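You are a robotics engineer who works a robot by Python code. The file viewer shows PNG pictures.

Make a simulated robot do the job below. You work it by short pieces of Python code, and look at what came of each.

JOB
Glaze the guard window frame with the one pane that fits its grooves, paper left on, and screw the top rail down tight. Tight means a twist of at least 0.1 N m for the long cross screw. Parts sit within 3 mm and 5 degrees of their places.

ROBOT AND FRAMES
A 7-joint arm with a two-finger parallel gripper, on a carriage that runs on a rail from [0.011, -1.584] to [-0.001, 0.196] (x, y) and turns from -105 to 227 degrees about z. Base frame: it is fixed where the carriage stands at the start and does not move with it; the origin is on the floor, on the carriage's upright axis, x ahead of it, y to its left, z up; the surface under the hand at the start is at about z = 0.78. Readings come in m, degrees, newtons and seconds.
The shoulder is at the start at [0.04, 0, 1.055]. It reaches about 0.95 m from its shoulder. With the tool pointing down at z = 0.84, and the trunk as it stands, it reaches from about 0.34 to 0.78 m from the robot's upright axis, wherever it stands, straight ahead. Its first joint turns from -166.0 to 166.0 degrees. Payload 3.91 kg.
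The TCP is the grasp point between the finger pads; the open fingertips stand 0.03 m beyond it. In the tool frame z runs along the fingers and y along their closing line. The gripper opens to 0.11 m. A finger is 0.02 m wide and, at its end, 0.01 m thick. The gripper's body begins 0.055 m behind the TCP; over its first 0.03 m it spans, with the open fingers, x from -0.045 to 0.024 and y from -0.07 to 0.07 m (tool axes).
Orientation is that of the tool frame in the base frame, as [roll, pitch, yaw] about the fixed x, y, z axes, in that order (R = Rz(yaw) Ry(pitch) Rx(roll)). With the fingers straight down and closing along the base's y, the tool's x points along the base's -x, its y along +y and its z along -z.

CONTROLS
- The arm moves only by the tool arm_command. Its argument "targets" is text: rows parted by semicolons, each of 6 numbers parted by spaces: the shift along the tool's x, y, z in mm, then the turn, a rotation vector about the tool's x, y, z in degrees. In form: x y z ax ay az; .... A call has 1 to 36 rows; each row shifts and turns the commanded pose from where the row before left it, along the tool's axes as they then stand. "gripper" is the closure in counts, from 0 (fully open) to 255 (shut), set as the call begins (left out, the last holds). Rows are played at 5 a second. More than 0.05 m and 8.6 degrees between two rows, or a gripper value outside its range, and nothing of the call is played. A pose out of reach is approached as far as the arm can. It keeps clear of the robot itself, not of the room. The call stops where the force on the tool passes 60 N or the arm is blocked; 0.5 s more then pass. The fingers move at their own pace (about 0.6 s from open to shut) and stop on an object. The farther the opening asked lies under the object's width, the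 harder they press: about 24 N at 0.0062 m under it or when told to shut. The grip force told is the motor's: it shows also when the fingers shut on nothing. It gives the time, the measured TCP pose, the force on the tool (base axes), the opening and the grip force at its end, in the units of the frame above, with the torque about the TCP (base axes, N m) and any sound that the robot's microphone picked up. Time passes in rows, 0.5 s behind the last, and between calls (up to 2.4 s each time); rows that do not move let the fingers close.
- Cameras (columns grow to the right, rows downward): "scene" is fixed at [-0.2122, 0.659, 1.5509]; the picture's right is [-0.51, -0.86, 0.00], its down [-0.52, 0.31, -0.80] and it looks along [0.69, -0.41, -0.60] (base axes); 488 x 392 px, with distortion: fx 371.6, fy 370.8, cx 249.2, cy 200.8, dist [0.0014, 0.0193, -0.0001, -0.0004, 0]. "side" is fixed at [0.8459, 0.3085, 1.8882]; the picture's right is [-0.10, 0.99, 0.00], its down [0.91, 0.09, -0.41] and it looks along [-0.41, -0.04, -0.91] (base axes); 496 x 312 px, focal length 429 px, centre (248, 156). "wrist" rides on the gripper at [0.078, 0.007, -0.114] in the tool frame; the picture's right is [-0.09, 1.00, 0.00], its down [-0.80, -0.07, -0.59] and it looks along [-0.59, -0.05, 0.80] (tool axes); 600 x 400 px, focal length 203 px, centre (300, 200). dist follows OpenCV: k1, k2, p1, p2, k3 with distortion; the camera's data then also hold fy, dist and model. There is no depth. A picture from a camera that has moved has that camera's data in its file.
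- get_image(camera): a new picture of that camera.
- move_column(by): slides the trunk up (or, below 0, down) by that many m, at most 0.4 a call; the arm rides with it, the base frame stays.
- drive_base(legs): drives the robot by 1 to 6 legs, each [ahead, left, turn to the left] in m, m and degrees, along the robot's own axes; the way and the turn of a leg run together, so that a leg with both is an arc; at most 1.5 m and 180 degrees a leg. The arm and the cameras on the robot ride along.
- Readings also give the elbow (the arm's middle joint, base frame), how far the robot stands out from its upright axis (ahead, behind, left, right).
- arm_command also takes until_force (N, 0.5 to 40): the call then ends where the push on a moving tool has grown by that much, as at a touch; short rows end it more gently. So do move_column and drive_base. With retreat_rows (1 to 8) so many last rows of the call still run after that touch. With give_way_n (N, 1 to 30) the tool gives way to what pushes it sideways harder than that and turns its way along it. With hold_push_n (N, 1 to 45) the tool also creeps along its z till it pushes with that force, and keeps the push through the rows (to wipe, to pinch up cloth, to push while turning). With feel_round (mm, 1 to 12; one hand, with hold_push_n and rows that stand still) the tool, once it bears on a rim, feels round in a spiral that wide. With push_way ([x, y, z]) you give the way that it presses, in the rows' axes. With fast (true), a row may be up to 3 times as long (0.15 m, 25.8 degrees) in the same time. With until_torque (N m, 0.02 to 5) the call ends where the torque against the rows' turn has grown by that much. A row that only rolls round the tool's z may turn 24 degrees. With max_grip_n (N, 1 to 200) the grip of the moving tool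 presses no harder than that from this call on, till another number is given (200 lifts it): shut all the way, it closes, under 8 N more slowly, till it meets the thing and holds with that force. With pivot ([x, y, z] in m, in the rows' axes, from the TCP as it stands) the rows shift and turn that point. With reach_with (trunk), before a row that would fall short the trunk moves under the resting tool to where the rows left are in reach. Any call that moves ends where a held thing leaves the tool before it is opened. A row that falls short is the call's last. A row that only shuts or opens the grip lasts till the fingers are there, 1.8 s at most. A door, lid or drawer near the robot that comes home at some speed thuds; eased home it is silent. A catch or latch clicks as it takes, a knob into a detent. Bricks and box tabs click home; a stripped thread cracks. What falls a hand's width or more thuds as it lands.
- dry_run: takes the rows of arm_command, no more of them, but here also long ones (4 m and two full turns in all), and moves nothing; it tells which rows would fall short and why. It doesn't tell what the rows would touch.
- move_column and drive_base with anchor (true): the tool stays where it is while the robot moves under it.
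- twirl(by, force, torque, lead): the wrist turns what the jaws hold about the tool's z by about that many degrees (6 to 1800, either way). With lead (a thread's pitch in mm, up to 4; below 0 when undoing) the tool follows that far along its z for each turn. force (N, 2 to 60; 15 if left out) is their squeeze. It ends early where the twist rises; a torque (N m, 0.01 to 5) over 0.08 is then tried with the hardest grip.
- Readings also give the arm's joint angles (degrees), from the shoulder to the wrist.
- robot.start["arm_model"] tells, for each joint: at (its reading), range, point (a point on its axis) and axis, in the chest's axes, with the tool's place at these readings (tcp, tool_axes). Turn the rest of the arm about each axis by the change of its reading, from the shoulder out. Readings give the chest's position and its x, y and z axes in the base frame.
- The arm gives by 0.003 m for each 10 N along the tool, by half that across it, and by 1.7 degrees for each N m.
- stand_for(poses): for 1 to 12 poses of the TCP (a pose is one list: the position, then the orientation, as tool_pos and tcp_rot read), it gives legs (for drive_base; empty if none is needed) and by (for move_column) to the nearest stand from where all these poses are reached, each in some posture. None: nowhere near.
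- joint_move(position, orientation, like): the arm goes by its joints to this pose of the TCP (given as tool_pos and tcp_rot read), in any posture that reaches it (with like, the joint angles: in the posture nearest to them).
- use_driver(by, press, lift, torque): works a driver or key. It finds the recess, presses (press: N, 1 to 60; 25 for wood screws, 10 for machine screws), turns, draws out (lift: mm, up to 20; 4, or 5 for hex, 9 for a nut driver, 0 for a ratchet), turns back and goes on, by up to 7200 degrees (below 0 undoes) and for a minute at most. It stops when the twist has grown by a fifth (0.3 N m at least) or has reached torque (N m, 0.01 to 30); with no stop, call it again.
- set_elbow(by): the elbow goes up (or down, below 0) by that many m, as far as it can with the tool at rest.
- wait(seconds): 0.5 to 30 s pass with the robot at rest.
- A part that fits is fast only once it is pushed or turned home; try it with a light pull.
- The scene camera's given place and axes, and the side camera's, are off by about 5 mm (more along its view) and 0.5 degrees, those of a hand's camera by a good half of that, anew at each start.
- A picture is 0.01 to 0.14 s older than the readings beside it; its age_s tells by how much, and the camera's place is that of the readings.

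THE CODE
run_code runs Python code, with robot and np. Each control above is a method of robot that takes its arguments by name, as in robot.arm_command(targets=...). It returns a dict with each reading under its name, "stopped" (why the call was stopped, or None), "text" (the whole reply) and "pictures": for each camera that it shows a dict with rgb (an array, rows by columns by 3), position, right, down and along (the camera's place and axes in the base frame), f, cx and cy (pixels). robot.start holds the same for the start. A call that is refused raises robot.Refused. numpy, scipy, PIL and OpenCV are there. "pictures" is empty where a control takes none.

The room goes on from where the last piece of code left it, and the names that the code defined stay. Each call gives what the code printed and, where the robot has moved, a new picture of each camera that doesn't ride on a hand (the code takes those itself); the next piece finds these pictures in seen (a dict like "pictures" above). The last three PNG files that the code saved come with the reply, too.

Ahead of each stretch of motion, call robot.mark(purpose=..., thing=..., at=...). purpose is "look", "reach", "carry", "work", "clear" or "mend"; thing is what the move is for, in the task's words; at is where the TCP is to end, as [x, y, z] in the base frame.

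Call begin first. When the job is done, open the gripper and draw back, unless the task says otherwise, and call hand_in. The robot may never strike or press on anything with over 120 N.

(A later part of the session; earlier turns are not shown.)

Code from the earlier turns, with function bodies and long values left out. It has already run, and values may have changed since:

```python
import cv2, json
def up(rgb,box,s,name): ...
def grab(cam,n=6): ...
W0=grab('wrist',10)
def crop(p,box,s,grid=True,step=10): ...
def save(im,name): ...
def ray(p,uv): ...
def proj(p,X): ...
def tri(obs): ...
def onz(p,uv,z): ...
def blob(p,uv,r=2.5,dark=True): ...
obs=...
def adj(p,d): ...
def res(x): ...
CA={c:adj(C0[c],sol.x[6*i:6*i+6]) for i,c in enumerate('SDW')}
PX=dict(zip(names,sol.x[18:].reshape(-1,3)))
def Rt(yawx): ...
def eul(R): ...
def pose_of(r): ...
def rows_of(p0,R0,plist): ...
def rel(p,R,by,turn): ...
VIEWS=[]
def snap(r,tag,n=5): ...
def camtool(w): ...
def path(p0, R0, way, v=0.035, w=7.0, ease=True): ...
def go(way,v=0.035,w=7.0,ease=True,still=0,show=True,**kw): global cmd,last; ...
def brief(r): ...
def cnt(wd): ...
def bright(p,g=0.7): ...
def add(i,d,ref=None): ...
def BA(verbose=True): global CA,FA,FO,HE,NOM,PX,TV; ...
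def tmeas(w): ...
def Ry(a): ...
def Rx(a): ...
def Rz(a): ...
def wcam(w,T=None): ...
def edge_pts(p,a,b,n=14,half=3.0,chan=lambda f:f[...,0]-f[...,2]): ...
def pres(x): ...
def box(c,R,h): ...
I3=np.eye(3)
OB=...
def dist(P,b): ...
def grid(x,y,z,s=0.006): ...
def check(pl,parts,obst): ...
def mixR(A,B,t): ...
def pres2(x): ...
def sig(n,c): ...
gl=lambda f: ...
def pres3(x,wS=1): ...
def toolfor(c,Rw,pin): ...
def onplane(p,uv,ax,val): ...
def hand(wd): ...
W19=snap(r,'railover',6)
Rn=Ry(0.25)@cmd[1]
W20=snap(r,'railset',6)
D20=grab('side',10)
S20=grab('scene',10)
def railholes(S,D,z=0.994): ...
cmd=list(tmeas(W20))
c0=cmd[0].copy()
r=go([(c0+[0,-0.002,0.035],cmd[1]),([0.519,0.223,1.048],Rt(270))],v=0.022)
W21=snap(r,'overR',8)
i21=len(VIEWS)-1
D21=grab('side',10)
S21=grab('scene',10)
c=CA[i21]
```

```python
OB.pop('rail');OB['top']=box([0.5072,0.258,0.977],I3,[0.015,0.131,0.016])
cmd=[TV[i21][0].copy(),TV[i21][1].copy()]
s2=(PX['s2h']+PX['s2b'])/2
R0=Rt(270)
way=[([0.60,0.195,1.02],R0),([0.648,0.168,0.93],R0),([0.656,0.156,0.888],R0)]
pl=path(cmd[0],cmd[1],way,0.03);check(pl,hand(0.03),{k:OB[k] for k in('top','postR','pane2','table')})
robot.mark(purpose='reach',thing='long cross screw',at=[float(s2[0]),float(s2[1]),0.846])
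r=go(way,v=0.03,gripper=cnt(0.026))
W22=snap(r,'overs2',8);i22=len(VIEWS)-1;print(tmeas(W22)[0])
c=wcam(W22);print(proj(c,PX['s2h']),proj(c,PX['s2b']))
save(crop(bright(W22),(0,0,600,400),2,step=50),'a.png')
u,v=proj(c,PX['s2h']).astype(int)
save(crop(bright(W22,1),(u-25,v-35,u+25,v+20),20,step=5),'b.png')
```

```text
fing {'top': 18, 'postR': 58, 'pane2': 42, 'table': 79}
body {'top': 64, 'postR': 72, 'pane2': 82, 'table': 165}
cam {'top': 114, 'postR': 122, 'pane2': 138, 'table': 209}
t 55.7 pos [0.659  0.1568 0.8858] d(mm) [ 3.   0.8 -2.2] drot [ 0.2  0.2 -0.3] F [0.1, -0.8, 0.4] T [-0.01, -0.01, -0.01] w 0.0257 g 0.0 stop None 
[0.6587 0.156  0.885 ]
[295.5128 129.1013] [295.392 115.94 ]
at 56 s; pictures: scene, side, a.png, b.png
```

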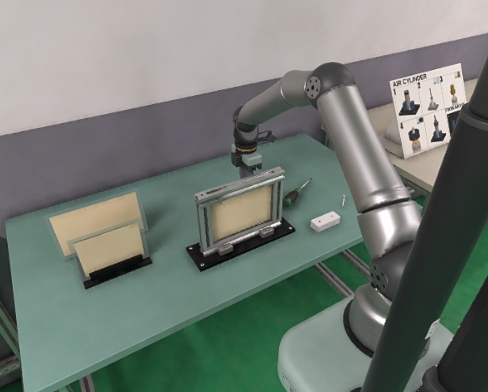

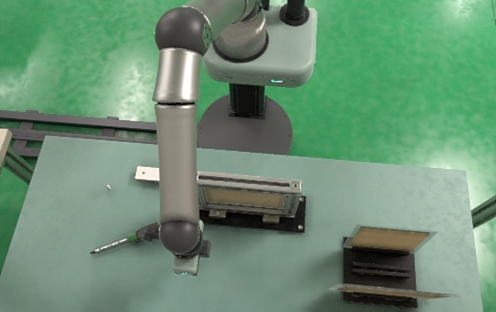

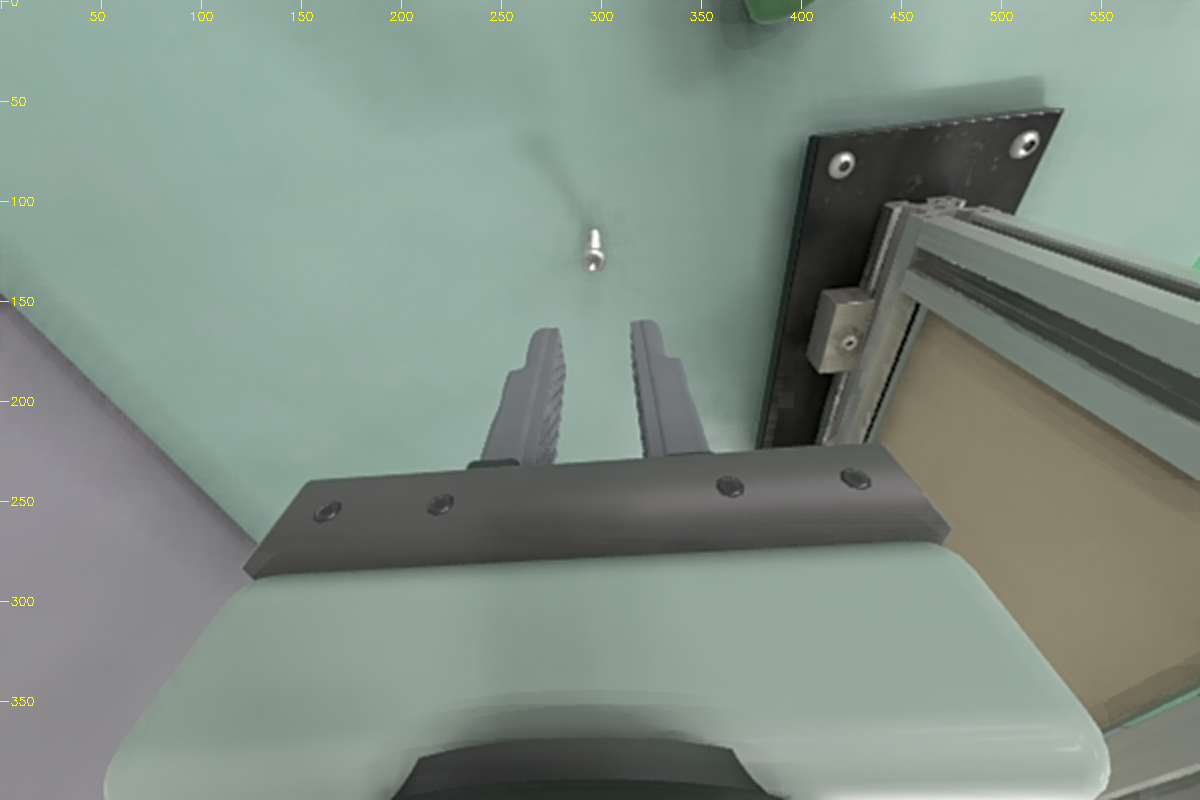

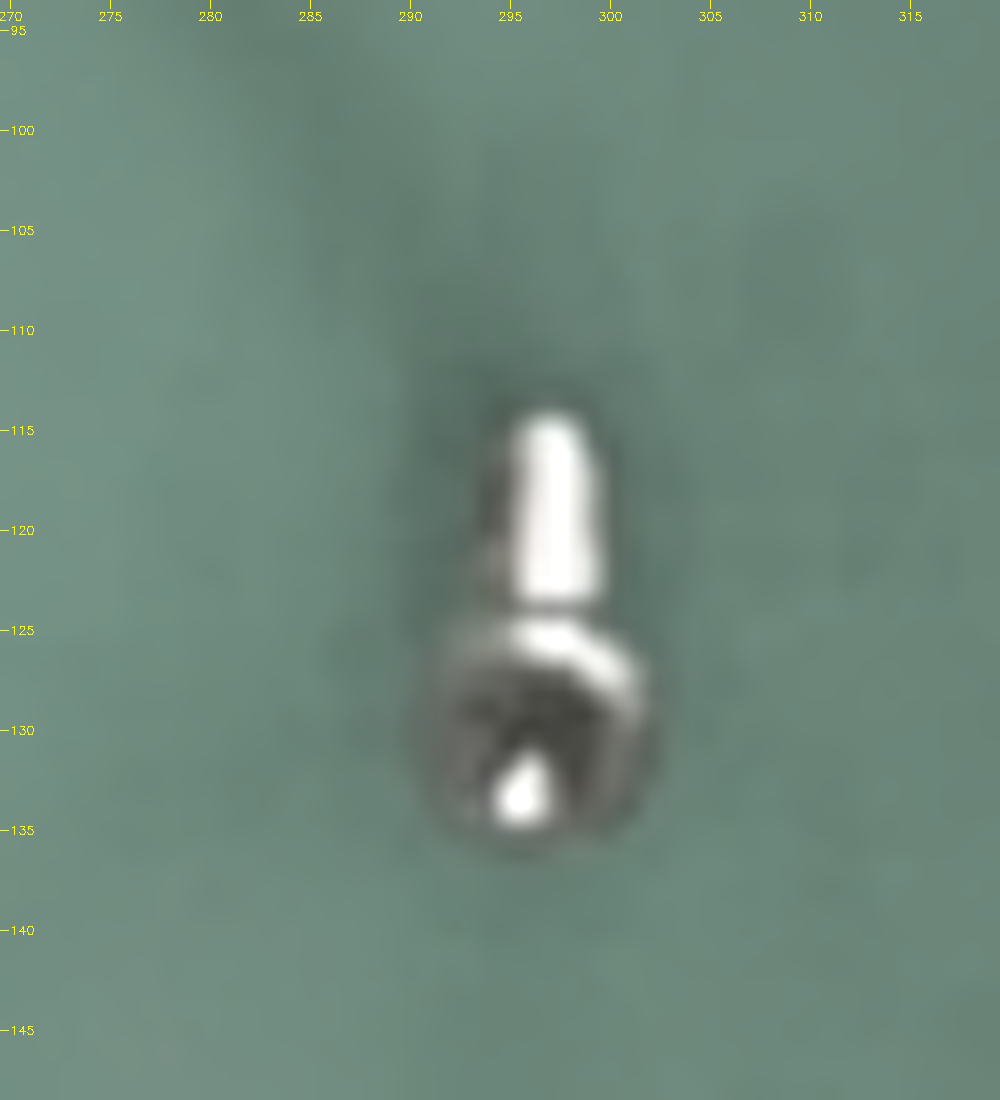

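```python
add(i22,dict(s2h=(296.3,130.2),s2b=(296.6,116.6),b2=(420.6,82),b1=(513.3,71.6)))
BA(['postR','hR','b1','b2','s2h','s2b'])
s2=PX['s2h'].copy();print(onz(CA[i22],(296.35,130.0),0.8205),onz(CA[i22],(296.6,116.6),0.779))
cmd=[TV[i22][0].copy(),TV[i22][1].copy()]
G2=np.array([s2[0],s2[1],0.8455])
r=go([(G2+[0,0.004,0.016],R0),(G2,R0)],v=0.01,gripper=cnt(0.02))
W23=snap(r,'ats2',8);i23=len(VIEWS)-1;print(tmeas(W23)[0])
c=wcam(W23);print(proj(c,PX['s2h']),proj(c,PX['s2b']))
save(crop(bright(W23,1),(265,130,330,195),16,step=5),'b.png')
```

```text
cost 38.19330016229472 n 450 HE [0.1706 0.8392 1.0039] [-0.235  -0.228   0.0143] sd [0.3199 0.2719 0.5155] a 0.009507689684962397 0.001056043695829807
0 start [0.4531 0.0045 1.1144] [ 0.2 -0.1 -0.2] [-0.08  0.   -0.01]
1 drive [0.4508 0.2009 1.1147] [0.1 0.3 0.4] [ 0.02 -0.   -0.01]
2 pass [0.5148 0.362  1.0608] [-0.3  1.1 -0. ] [ 0.03  0.03 -0.01]
3 overpane [0.6258 0.6155 0.9962] [0.  0.1 0. ] [ 0.01  0.   -0.01]
4 atpane [0.6271 0.6096 0.9359] [ 0. -0. -0.] [-0. -0. -0.]
5 panegrip [0.6275 0.6098 0.936 ] [ 0. -0. -0.] [ 0. -0. -0.]
6 overframe [0.6076 0.4877 1.101 ] [ 0.  -0.6  0.2] [-0.02 -0.01  0.03]
7 prefallen [0.5181 0.4594 0.9462] [ 0.3  0.2 -0.2] [ 0.04 -0.04 -0.  ]
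8 atfallen [0.5648 0.456  0.9011] [ 0.  0. -0.] [ 0.  0. -0.]
9 regrip [0.5649 0.4559 0.901 ] [ 0. -0.  0.] [-0.  0.  0.]
10 lift [0.5654 0.455  0.9346] [ 0.  -0.2  0. ] [0.   0.   0.01]
11 overframe2 [0.5073 0.2637 1.123 ] [-0.3 -0.3  0.1] [-0.03  0.05  0.04]
12 entered [0.5084 0.2643 1.0771] [-0. -0. -0.] [ 0.  0. -0.]
13 seated [0.5069 0.2645 0.9869] [ 0. -0.  0.] [-0.  0.  0.]
14 seated2 [0.5082 0.2642 0.9605] [-0. -0. -0.] [-0. -0.  0.]
15 pressed [0.5082 0.2644 0.9604] [0. 0. 0.] [-0. -0.  0.]
16 overrail [0.4841 0.5633 0.8638] [-0. -0. -0.] [-0. -0. -0.]
17 railgrip [0.4847 0.5639 0.8166] [ 0. -0. -0.] [ 0.  0. -0.]
18 railover [0.5093 0.2588 1.0184] [-0.  0.  0.] [ 0.  0. -0.]
19 railset [0.5078 0.26   0.998 ] [-0. -0.  0.] [ 0. -0.  0.]
20 overR [0.5172 0.223  1.0488] [-0.3  0.1 -0.1] [ 0.01  0.08 -0.02]
21 overs2 [0.659  0.1557 0.8849] [ 0.2 -0.3 -0.2] [-0.01 -0.03  0.02]
postR [0.5083 0.1436 0.9624] sd [0.5 0.4 0.8] max res (0.2, 'S')
b1 [0.4704 0.1102 0.7941] sd [0.6 0.5 1. ] max res (0.3, 'S')
b2 [0.5467 0.1109 0.7935] sd [0.6 0.5 1.3] max res (0.2, 'D')
s2h [0.6579 0.1331 0.8211] sd [0.5 0.5 1. ] max res (0.3, 'S')
s2b [0.6582 0.1329 0.7798] sd [0.8 0.6 1.6] max res (0.8, '0')
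hR [0.5076 0.1424 0.9927] sd [0.4 0.4 1.1] max res (0.1, 'S')
[0.6579 0.1333 0.8205] [0.6579 0.133  0.779 ]
t 57.4 pos [0.6565 0.132  0.8476] d(mm) [-1.4 -1.1  2.1] drot [-0.1 -0.2  0.3] F [-0.7, 0.6, 0.7] T [0.0, -0.03, 0.0] w 0.0198 g 0.0 stop None 
[0.6569 0.1321 0.8477]
[296.7621 176.1859] [297.0767 153.9785]
at 57 s; pictures: scene, side, b.png
```

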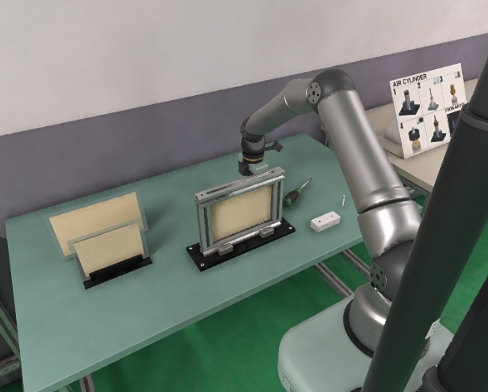

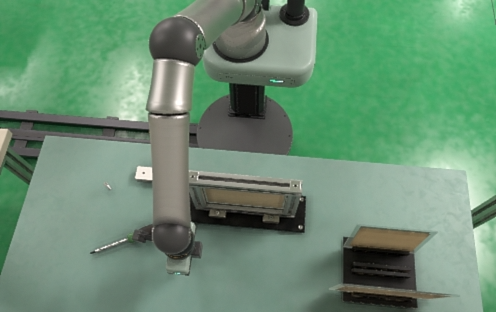

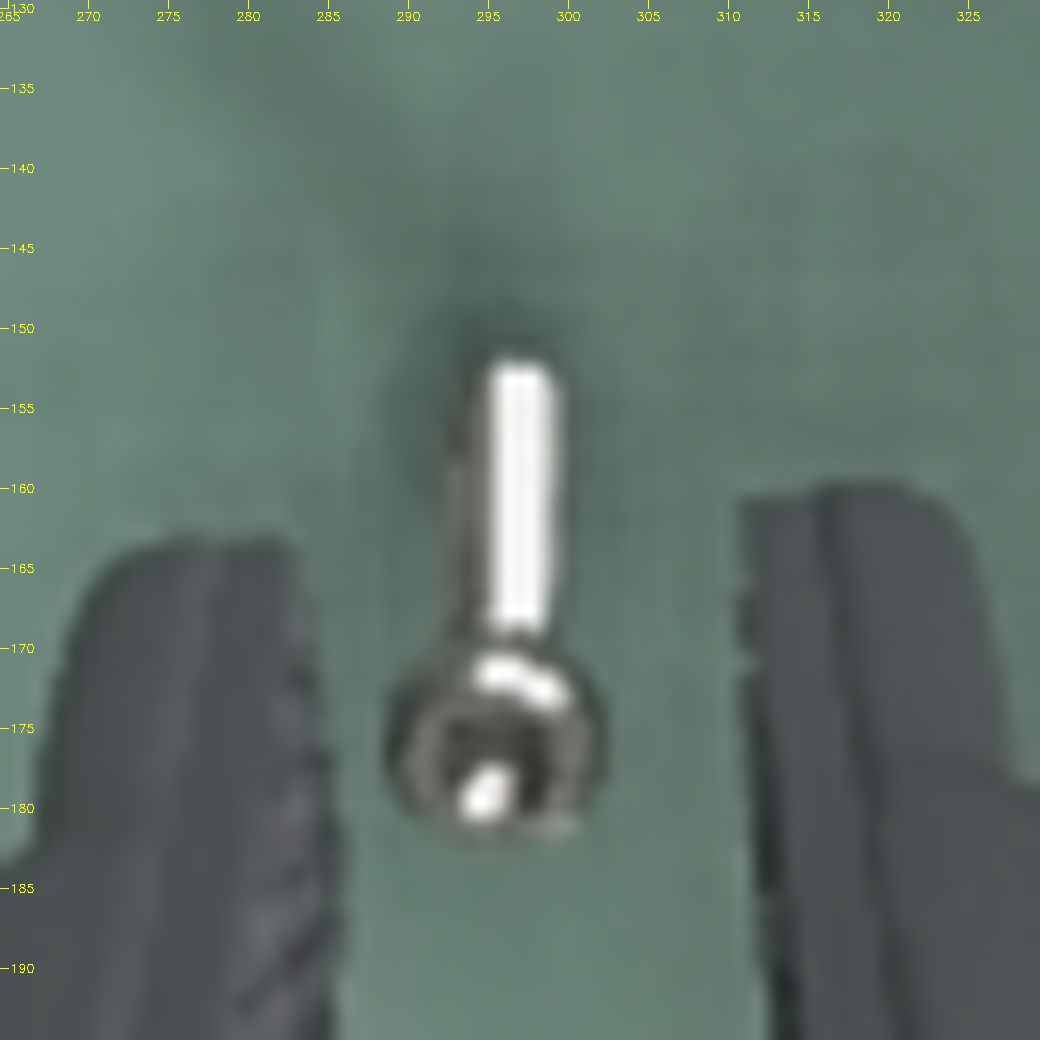

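```python
ct=dict(position=HE[0],right=HE[1][:,0],down=HE[1][:,1],along=HE[1][:,2],f=W0['f'],cx=300,cy=200)
def match(ref,uv,w,guess,r=7,search=7):
    s=8
    def patch(p,c,h):
        xs=np.arange(-h*s,h*s+1)/s;X,Y=np.meshgrid(xs+c[0],xs+c[1])
        return cv2.remap(p['f32'].astype(np.float32),X.astype(np.float32),Y.astype(np.float32),cv2.INTER_CUBIC)
    m=cv2.matchTemplate(patch(w,guess,r+search),patch(ref,uv,r),cv2.TM_CCOEFF_NORMED)
    y,x=np.unravel_index(m.argmax(),m.shape)
    return np.array(guess)+np.array([x,y])/s-search,float(m.max())
HEAD=(W23,(295.55,176.0))
p,R=tmeas(W23);zh=p[2]-0.8205
h=onplane(ct,HEAD[1],2,zh);print('head in tool',h,'target px',proj(ct,[0,0,0.025]))
dv=R@np.array([h[0],h[1],0]);dv[2]=0.8455-p[2];print(dv)
r=go([(cmd[0]+dv,cmd[1])],ease=False,still=1)
W24=snap(r,'ats2b',8);p,R=tmeas(W24);print(p)
uv,sc=match(*HEAD,W24,proj(ct,[0,0,0.025]));h=onplane(ct,uv,2,p[2]-0.8205);print(uv,sc,'head in tool',h)
ims=[crop(bright(W24,1),(275,135,320,195),14,step=5)]
if abs(h[1])<0.0009 and abs(h[0])<0.0012 and sc>0.8:
    r=go([(cmd[0],cmd[1])],ease=False,still=2,gripper=255)
    W25=snap(r,'grip2',8);print(tmeas(W25)[0]);ims.append(crop(bright(W25,1),(275,135,320,195),14,step=5))
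save(np.hstack(ims),'b.png')
```

```text
head in tool [-0.0011 -0.0019  0.0272] target px [297.821  175.9961]
[ 0.0019  0.0011 -0.0022]
t 57.9 pos [0.6598 0.1328 0.8458] d(mm) [-0.  -1.4  2.5] drot [-0.1 -0.2  0.3] F [-0.4, 0.7, -0.2] T [0.03, 0.02, 0.02] w 0.0198 g 0.0 stop None 
[0.6591 0.1329 0.8453]
[298.571  176.7461] 0.9628836512565613 head in tool [-0.0006  0.0005  0.0248]
t 59.1 pos [0.6598 0.1328 0.8458] d(mm) [-0.  -1.4  2.5] drot [-0.1 -0.2  0.3] F [-0.6, 0.7, 0.2] T [-0.02, -0.03, 0.01] w 0.0097 g 24.2 stop None 
[0.6591 0.1329 0.8453]
at 59 s; pictures: scene, side, b.png
```

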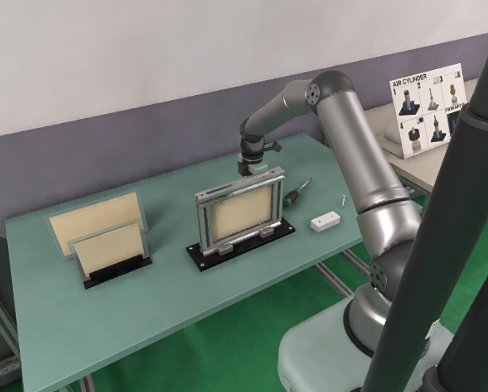

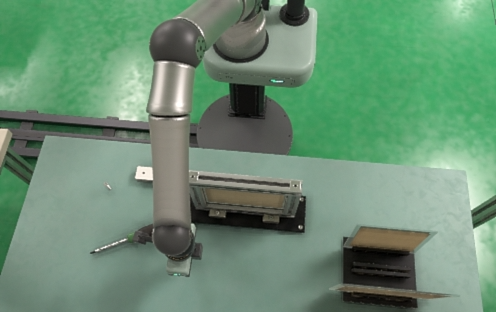

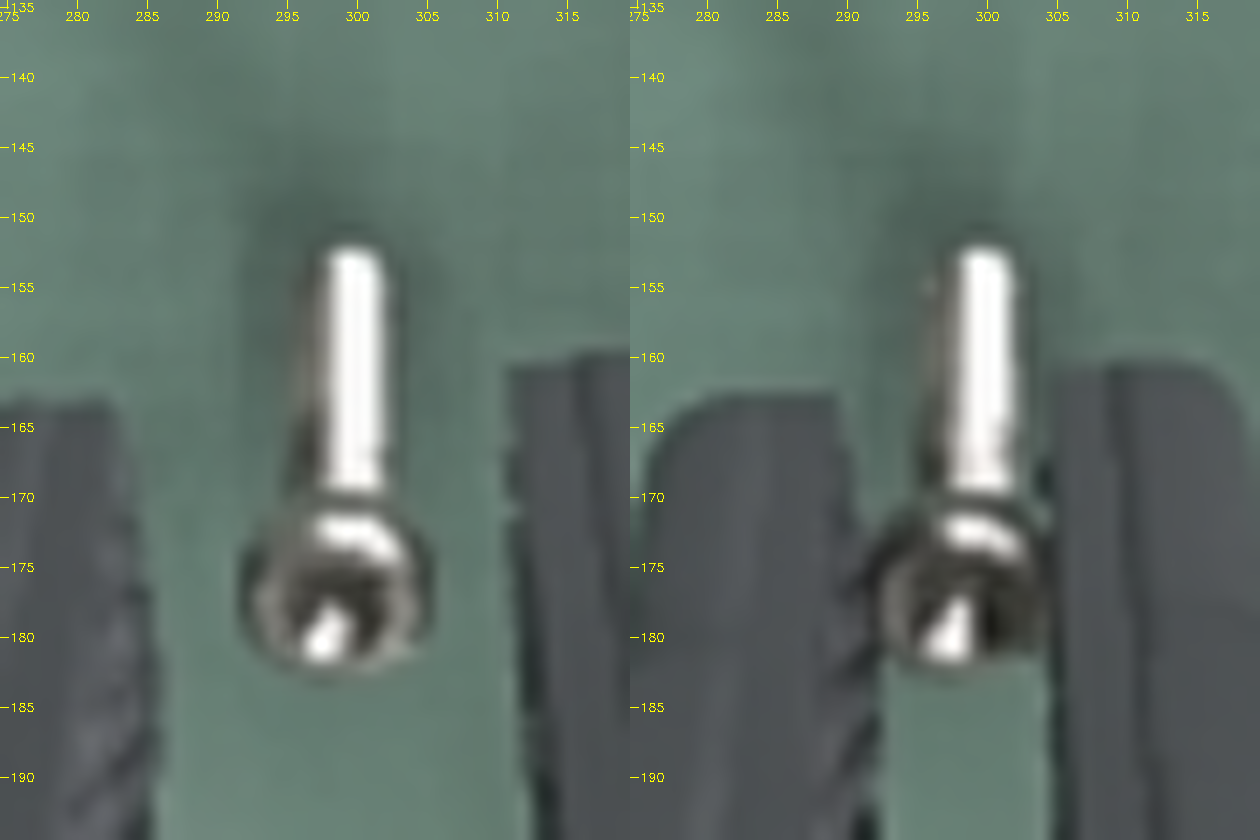

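```python
p,R=tmeas(W25);cmd=[p.copy(),R.copy()]
hR=PX['hR'].copy()
way=[(p+[-0.002,0,0.06],R0),([0.625,0.135,1.03],R0),([0.55,0.141,1.085],R0),([hR[0]+0.001,hR[1],1.078],R0),([hR[0],hR[1]-0.0005,1.064],R0)]
pl=path(cmd[0],cmd[1],way,0.025);sp=grid((-.003,.003),(-.003,.003),(0.02,0.066),0.003)
check(pl,dict(hand(0.01),screw=sp),{k:OB[k] for k in('top','postR','pane2')})
robot.mark(purpose='carry',thing='long cross screw',at=[float(hR[0]),float(hR[1]),1.028])
r=go(way,v=0.025,still=2)
W26=snap(r,'s2overR',8);p,R=tmeas(W26);print(p)
c=wcam(W26);print('hole px',proj(c,hR),'tip px',proj(ct,[-0.0006,0,0.0655]))
save(crop(bright(W26,1),(265,120,335,195),15,step=5),'b.png')
S26=grab('scene',8);D26=grab('side',8)
save(crop(bright(S26),(245,125,305,195),14),'a.png')
```

```text
fing {'top': 41, 'postR': 72, 'pane2': 62}
body {'top': 74, 'postR': 77, 'pane2': 89}
cam {'top': 124, 'postR': 125, 'pane2': 147}
screw {'top': 5, 'postR': 36, 'pane2': 26}
t 62.7 pos [0.5085 0.1438 1.0638] d(mm) [ 0.9  1.9 -0.2] drot [ 0.2 -0.  -0.2] F [0.6, 0.0, 0.3] T [-0.01, -0.01, 0.02] w 0.0097 g 24.2 stop None 
[0.508  0.1434 1.0645]
hole px [298.2845 150.0932] tip px [298.0609 154.7462]
at 63 s; pictures: scene, side, b.png, a.png
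```

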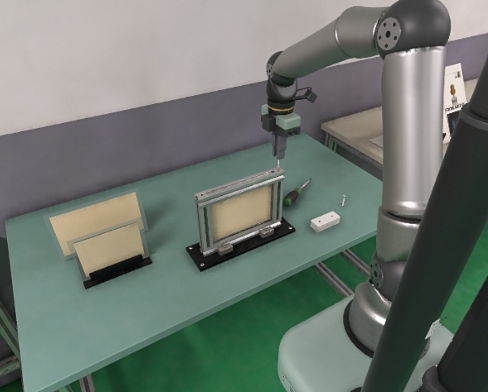

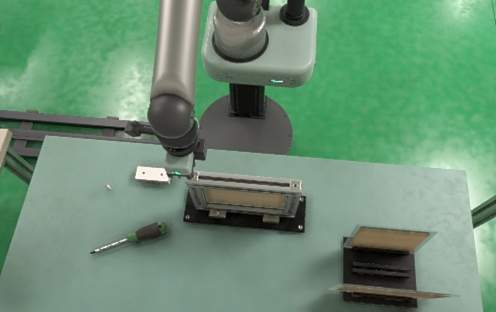

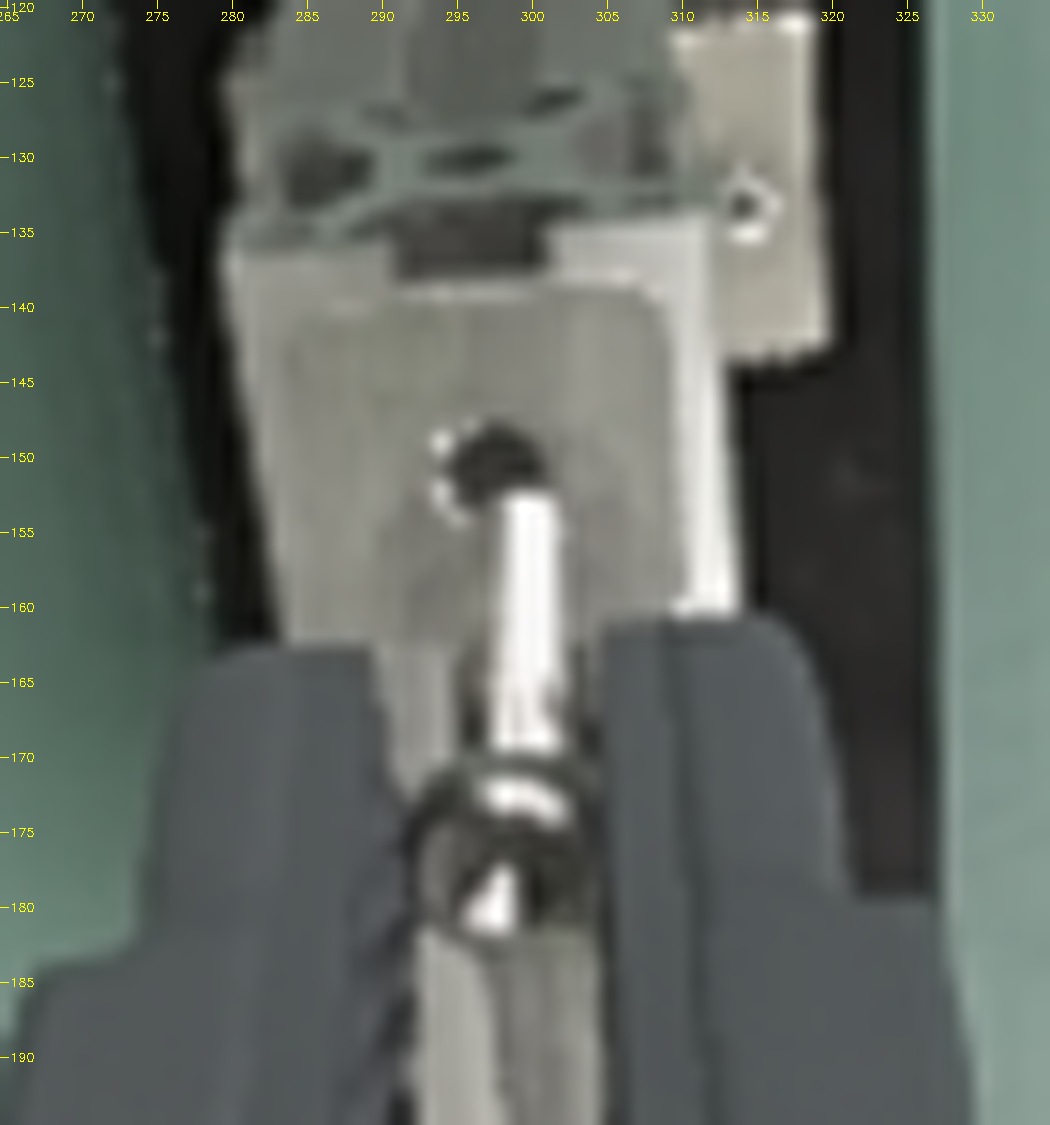

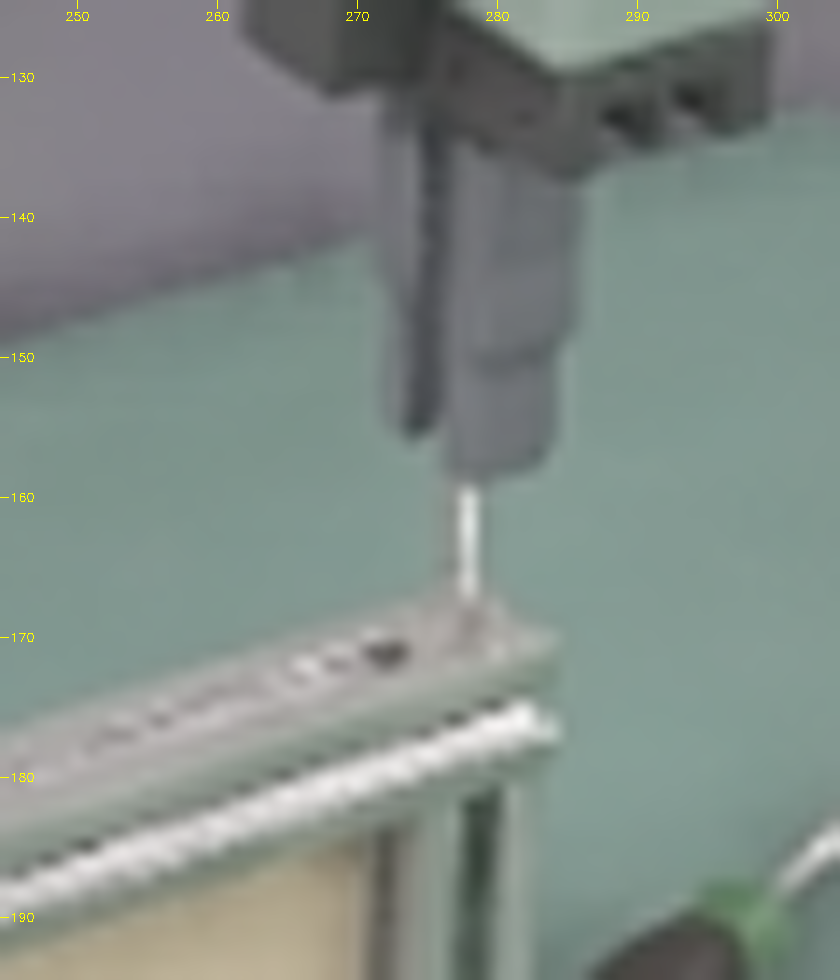

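```python
p,R=tmeas(W26)
H=onplane(ct,(297.4,151.0),2,p[2]-0.9927);T=onplane(ct,(299.0,154.4),2,0.0655);print(H,T)
dv=R@np.r_[(H-T)[:2],0];print(dv*1000,'hole world',p+R@H)
c0=cmd[0].copy()
r=go([(c0+dv+[0,0,-0.002],cmd[1]),(c0+dv+[0,0,-0.016],cmd[1])],v=0.002,ease=False,until_force=3,still=2);print(r.get('mean force'))
W27=snap(r,'s2in',8);p,R=tmeas(W27);print(p)
save(crop(bright(W27,1),(265,120,335,195),15,step=5),'b.png')
```

```text
[ 0.0005 -0.0006  0.0718] [-0.0003  0.0009  0.0655]
[ 1.4551 -0.7973 -0.0046] hole world [0.5085 0.1432 0.9927]
t 65.0 pos [0.509  0.1429 1.0489] d(mm) [-0.   1.8  0.9] drot [ 0.2 -0.  -0.2] F [0.8, 0.6, 0.4] T [0.01, -0.01, -0.01] w 0.0097 g 23.9 stop None 
[0.2, 0.14, -0.36]
[0.5084 0.1425 1.0485]
at 65 s; pictures: scene, side, b.png
```

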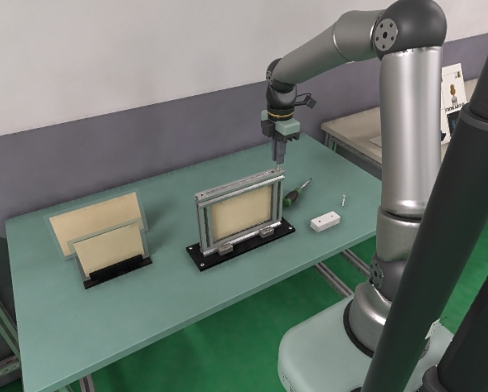

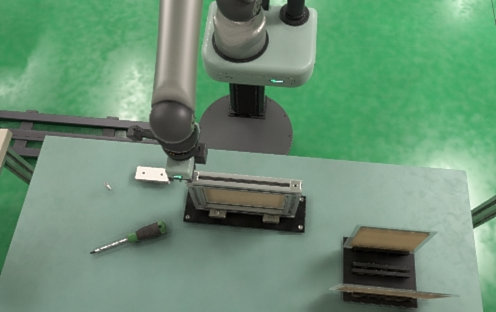

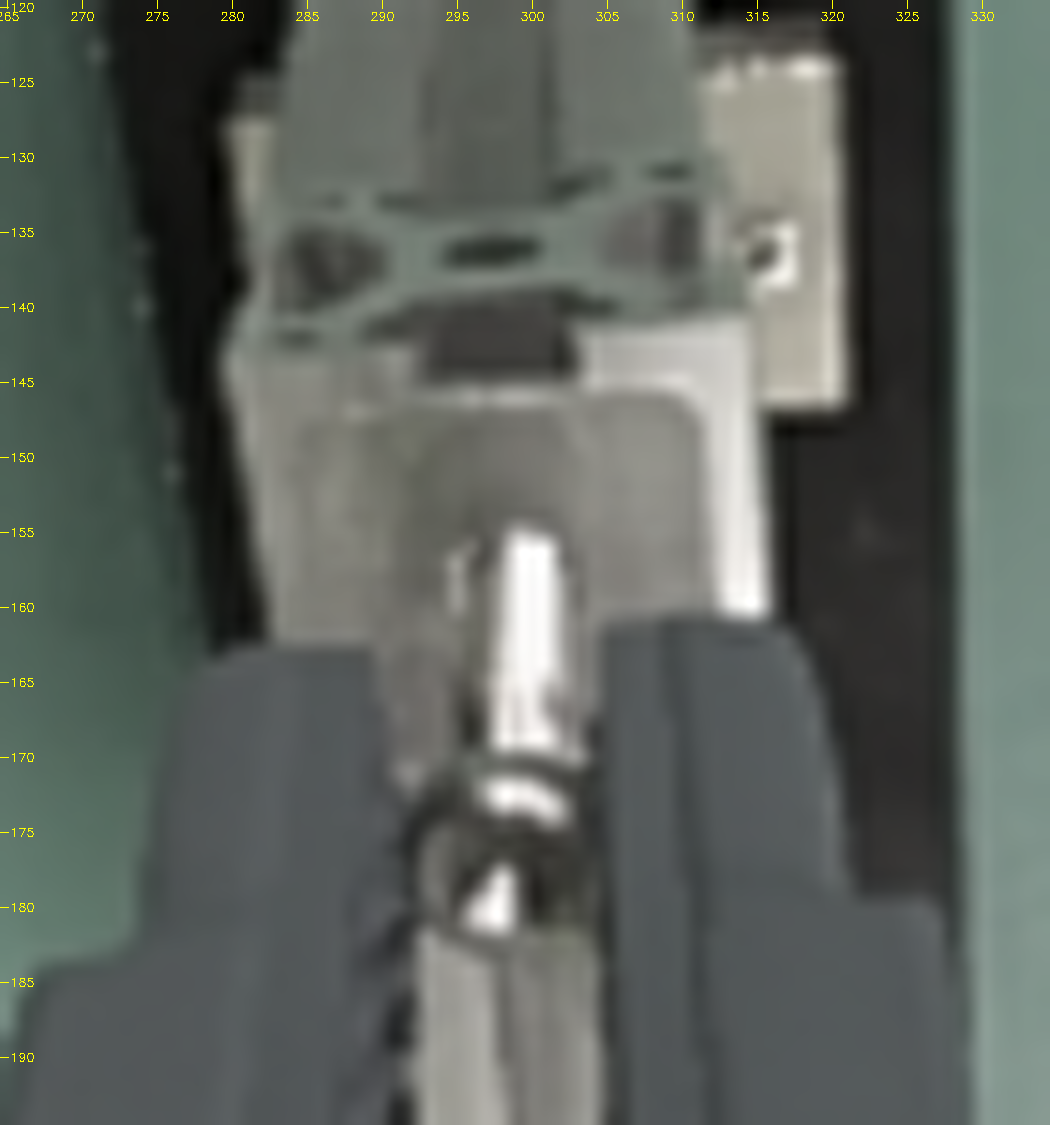

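```python
c0=cmd[0].copy()
r=go([(c0+[0.0002,0.0009,-0.012],cmd[1]),(c0+[0.0002,0.001,-0.028],cmd[1])],v=0.002,ease=False,until_force=3.5);print(r['text'])
W28=snap(r,'s2down',8);p,R=tmeas(W28);print(p)
save(crop(bright(W28,1),(265,125,335,200),15,step=5),'b.png')
```

```text
t 68.5 pos [0.5095 0.1431 1.024 ] d(mm) [0. 0. 0.] drot [0. 0. 0.] F [-0.2, -0.3, 0.2] T [0.01, 0.0, 0.0] w 0.0097 g 24.1 stop stopped in row 15: the force on the tool changed by as much as was asked; the commanded pose now lies on the row's line, as far along as the tool got 
time: 68.5
tool_pos: [0.5095, 0.1431, 1.024]
tcp_rot: [180.0, 0.2, -90.2]
ft_force: [-0.2, -0.3, 0.2]
ft_torque: [0.01, 0.0, 0.0]
width: 0.0097
grasp_force: 24.1
joint angles: [22.0, 19.4, 18.7, 106.2, -7.2, 55.7, -90.0]
elbow: [0.1899, 0.1484, 1.4004]
joints allow a turn about the tool's z of: [320.0, -130.0]
trunk travel left (down, up): [-0.5, 0.09]
robot x, y, heading: [-0.0035, 0.2023, 0.2]
stands out: [0.567, 0.209, 0.259, 1.992]
chest position: [-0.0014, 0.1961, 1.0556]
chest axes: [[1.0, 0.0015, 0.0], [-0.0015, 1.0, 0.0], [0.0, 0.0, 1.0]]
stopped in row 15: the force on the tool changed by as much as was asked; the commanded pose now lies on the row's line, as far along as the tool got
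[0.5093 0.1431 1.0247]
at 68 s; pictures: scene, side, b.png
```

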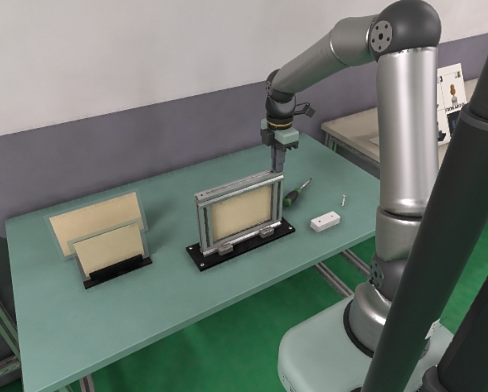

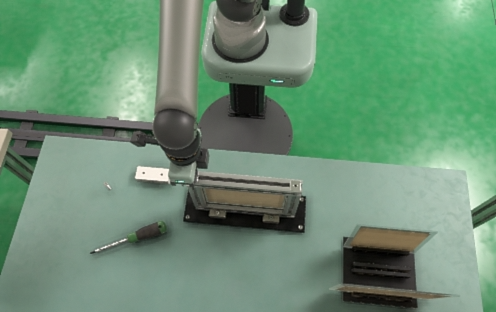

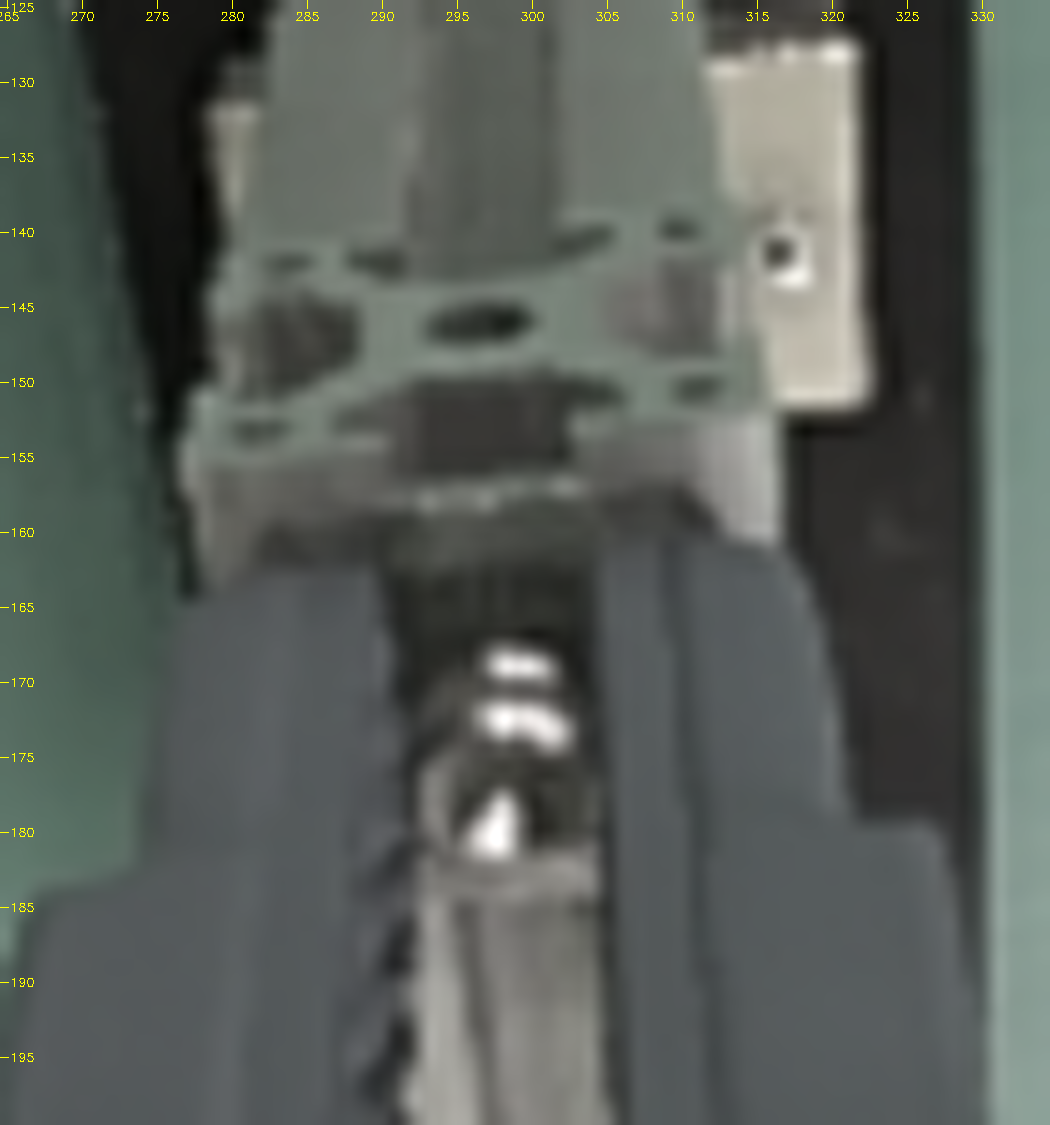

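```python
for w,uv in((W26,(295.8,130.1)),(W27,(297.3,136.2)),(W28,(296.4,146.1))):
    print(blob(w,uv,4))
def railend(w,l,rr,v):
    a=edge_pts(w,(l,v),(l+0.5,v+5),3,2.5,gl).mean(0);b=edge_pts(w,(rr,v),(rr+0.3,v+5),3,2.5,gl).mean(0);return a,b
for w,l,rr,v in((W26,279.7,311.8,138),(W27,279.7,314.7,144.5),(W28,276.7,316.5,155)):
    a,b=railend(w,l,rr,v);p,R=tmeas(w)
    zs=np.linspace(0.02,0.09,141);wd=[abs(onplane(ct,a,2,z)[1]-onplane(ct,b,2,z)[1]) for z in zs];z=np.interp(0.030,wd,zs)
    print(a,b,'z in tool',z,'world',p[2]-z)
for w,uv in((W26,(296,138.8)),(W27,(297.5,146)),(W28,(297,157.6))):
    p,R=tmeas(w);c=wcam(w);print([onz(c,uv,z)[1].round(4) for z in(0.991,0.9925,0.994)],p)
print(onz(CA[i21],(299,21.3),0.9925),onz(CA[i21],(302.5,66),0.9925))
S28=grab('scene',8);save(crop(bright(S28),(255,145,300,190),20,step=5),'a.png')
```

```text
(298.96, 135.3)
(297.24, 138.24)
(296.96, 146.1)
[279.7009 140.5249] [311.9002 140.503 ] z in tool 0.07399730272966482 world 0.9905086598766142
[279.9061 147.0044] [314.7953 147.0033] z in tool 0.05632245007937468 world 0.9921740670876413
[276.9264 157.5024] [316.6188 157.5019] z in tool 0.03121768594386471 world 0.9934885387577322
[np.float64(0.1319), np.float64(0.1314), np.float64(0.1308)] [0.508  0.1434 1.0645]
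[np.float64(0.1316), np.float64(0.131), np.float64(0.1304)] [0.5084 0.1425 1.0485]
[np.float64(0.1319), np.float64(0.1312), np.float64(0.1305)] [0.5093 0.1431 1.0247]
[0.5081 0.1308 0.9925] [0.5077 0.1542 0.9925]
at 68 s; pictures: a.png
```

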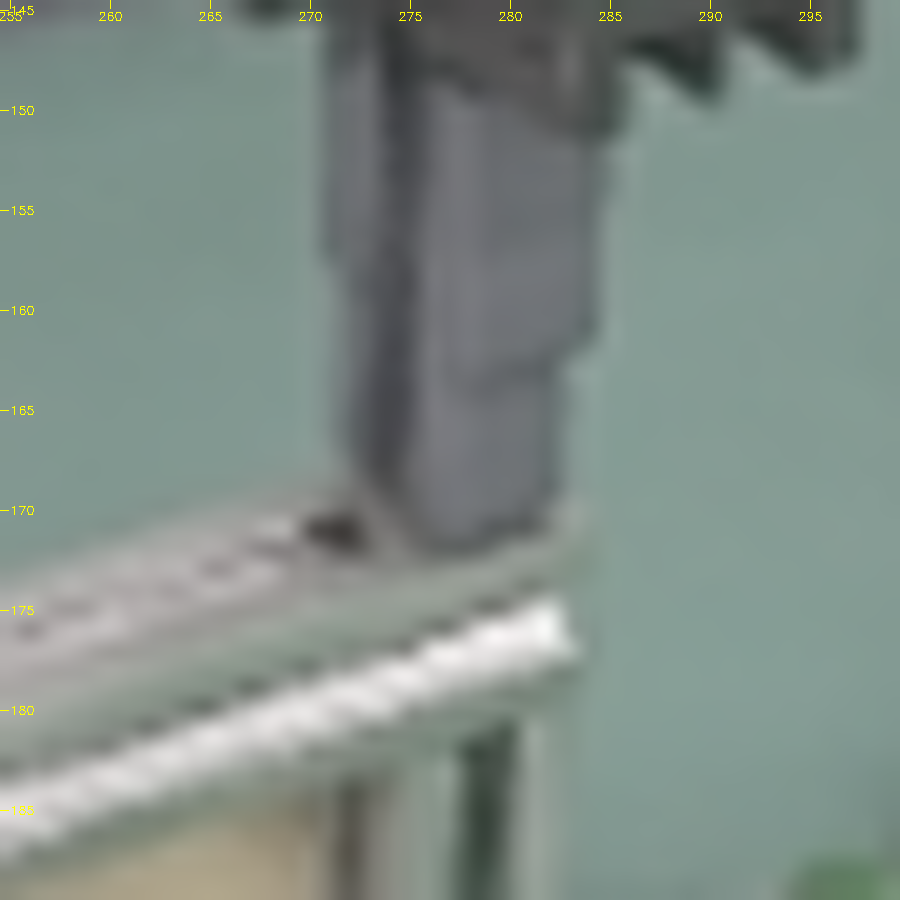

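```python
cmd=list(tmeas(W28));c0=cmd[0].copy()
robot.mark(purpose='work',thing='long cross screw',at=[0.5087,0.1433,1.0245])
r=go([(c0,cmd[1])],ease=False,gripper=cnt(0.018),show=False)
r=go([(c0+[-0.0003,0.0003,0.0035],cmd[1])],ease=False,still=1)
W29=snap(r,'s2free',8);p,R=tmeas(W29);print(p)
uv,sc=match(*HEAD,W29,(298,175));print(uv,sc)
uv0,sc=match(*HEAD,W28,(298,175));print(uv0,sc)
for w,u in((W28,uv0),(W29,uv)):
    c=wcam(w);print([onz(c,u,z).round(4) for z in(0.996,0.998,1.0,1.002)])
save(np.hstack([crop(bright(W28,1),(270,130,325,195),12,step=5),crop(bright(W29,1),(270,130,325,195),12,step=5)]),'b.png')
```

```text
t 69.8 pos [0.5096 0.1424 1.0268] d(mm) [ 0.6 -1.  -1.4] drot [-0.01 -0.03 -0.04] F [0.4, -0.3, -0.1] T [0.03, 0.02, -0.01] w 0.018 g 0.0 stop None 
[0.5098 0.142  1.0265]
[299. 175.] 0.8595376014709473
[298.25  176.625] 0.8761544227600098
[array([0.5093, 0.1459, 0.996 ]), array([0.5092, 0.1447, 0.998 ]), array([0.509 , 0.1436, 1.    ]), array([0.5089, 0.1424, 1.002 ])]
[array([0.5091, 0.1444, 0.996 ]), array([0.509 , 0.1433, 0.998 ]), array([0.5089, 0.1421, 1.    ]), array([0.5088, 0.141 , 1.002 ])]
at 70 s; pictures: scene, side, b.png
```

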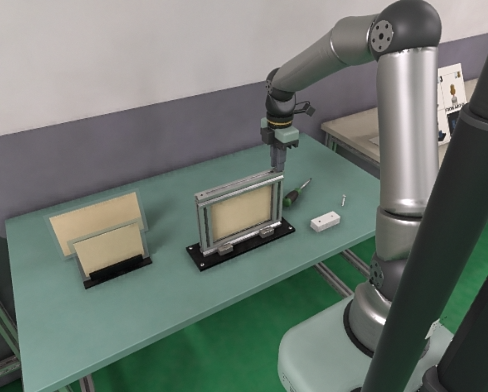

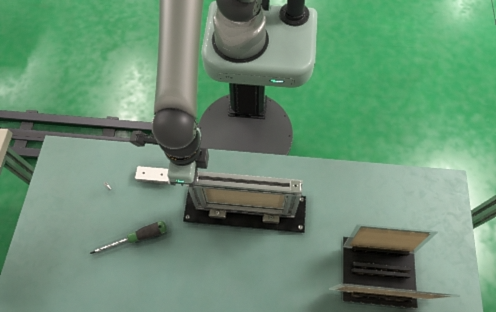

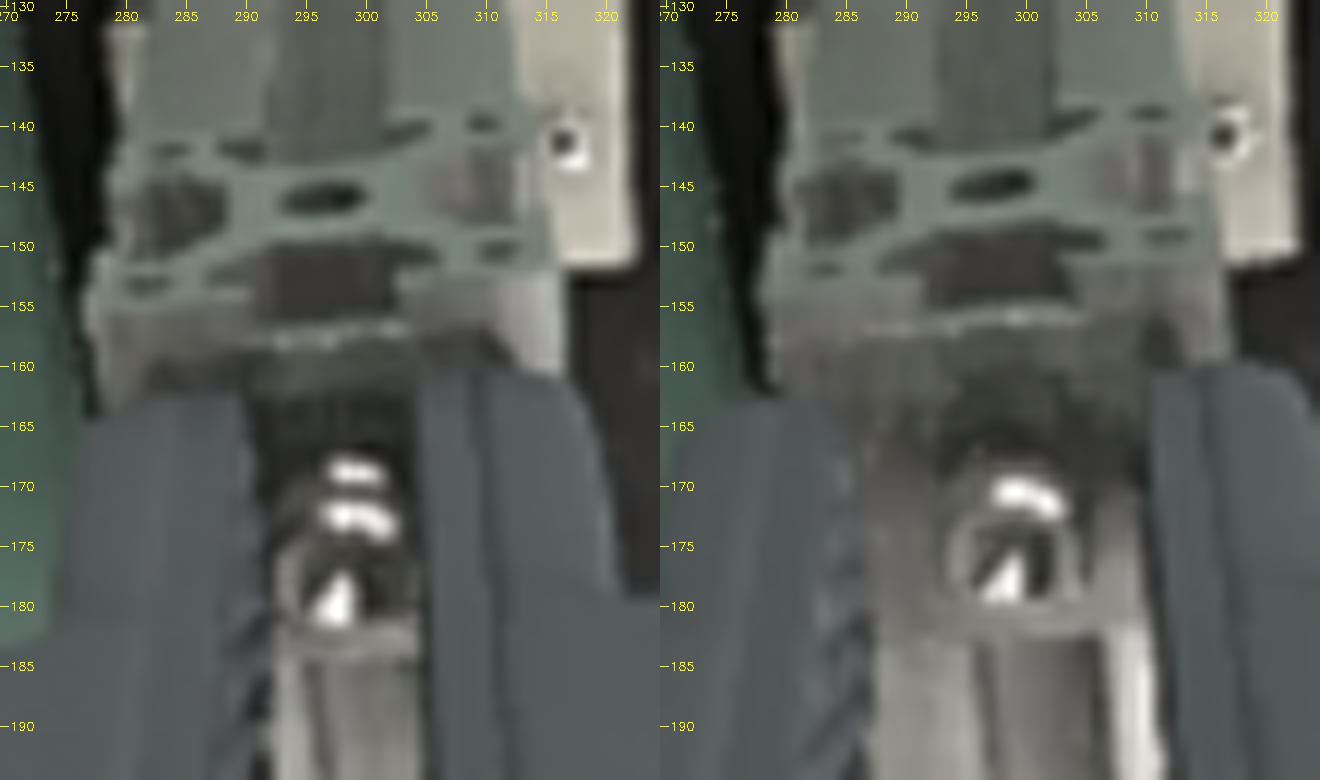

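```python
def headpose(w,uvh,uve,zw):
    # head height from its distance to the washer's near edge (11.7 mm from the axis), all in tool axes
    e=onplane(ct,uve,2,zw);h=onplane(ct,uvh,0,e[0]-0.0117);return h,zw-h[2]
p,R=tmeas(W29)
h,hh=headpose(W29,uv,(298,156.1),p[2]-0.993);print(h,hh)
print(headpose(W28,uv0,(297,157.6),1.0247-0.993))
dv=R@np.array([h[0],h[1],0]);print(dv*1000)
r=go([(cmd[0]+dv+[0,0,0.0007],cmd[1])],ease=False)
W30=snap(r,'pretwirl',6);print(tmeas(W30)[0],match(*HEAD,W30,(298,174)))
r=robot.twirl(by=1080,lead=0.5,force=15);print(r['text']);last=r
W31=snap(r,'twirl1',8);print(tmeas(W31)[0])
save(np.hstack([crop(bright(W30,1),(270,130,325,195),12,step=5),crop(bright(W31,1),(270,130,325,195),12,step=5)]),'b.png')
```

```text
[0.0008 0.001  0.0249] 0.008591792656707758
(array([0.0005, 0.0004, 0.0231]), np.float64(0.008590050140107608))
[-0.9937 -0.842  -0.0019]
t 70.3 pos [0.5086 0.1412 1.0289] d(mm) [ 0.5 -1.3 -0. ] drot [-0.01 -0.03 -0.04] F [0.4, -0.2, 0.0] T [0.0, 0.02, 0.03] w 0.018 g 0.1 stop None 
[0.5084 0.142  1.028 ] (array([297.125, 175.   ]), 0.8986479640007019)
time: 123.7
tool_pos: [0.5097, 0.145, 1.0251]
tcp_rot: [-179.8, -0.3, 88.6]
ft_force: [0.3, 0.0, 0.4]
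mean force: [-0.04, 0.06, -0.23]
ft_torque: [0.01, -0.01, 0.01]
width: 0.0166
grasp_force: 0.1
joint angles: [-6.8, 19.2, -16.1, 106.0, 6.8, 56.0, 79.2]
elbow: [0.1965, 0.2053, 1.4038]
trunk travel left (down, up): [-0.5, 0.09]
robot x, y, heading: [-0.0035, 0.2023, 0.2]
stands out: [0.568, 0.209, 0.259, 1.992]
chest position: [-0.0014, 0.1961, 1.0556]
chest axes: [[1.0, 0.0015, 0.0], [-0.0015, 1.0, 0.0], [0.0, 0.0, 1.0]]
fingers rolled: 1080.0
strokes: 7
[0.5089 0.1443 1.0255]
at 124 s; pictures: scene, side, b.png
```

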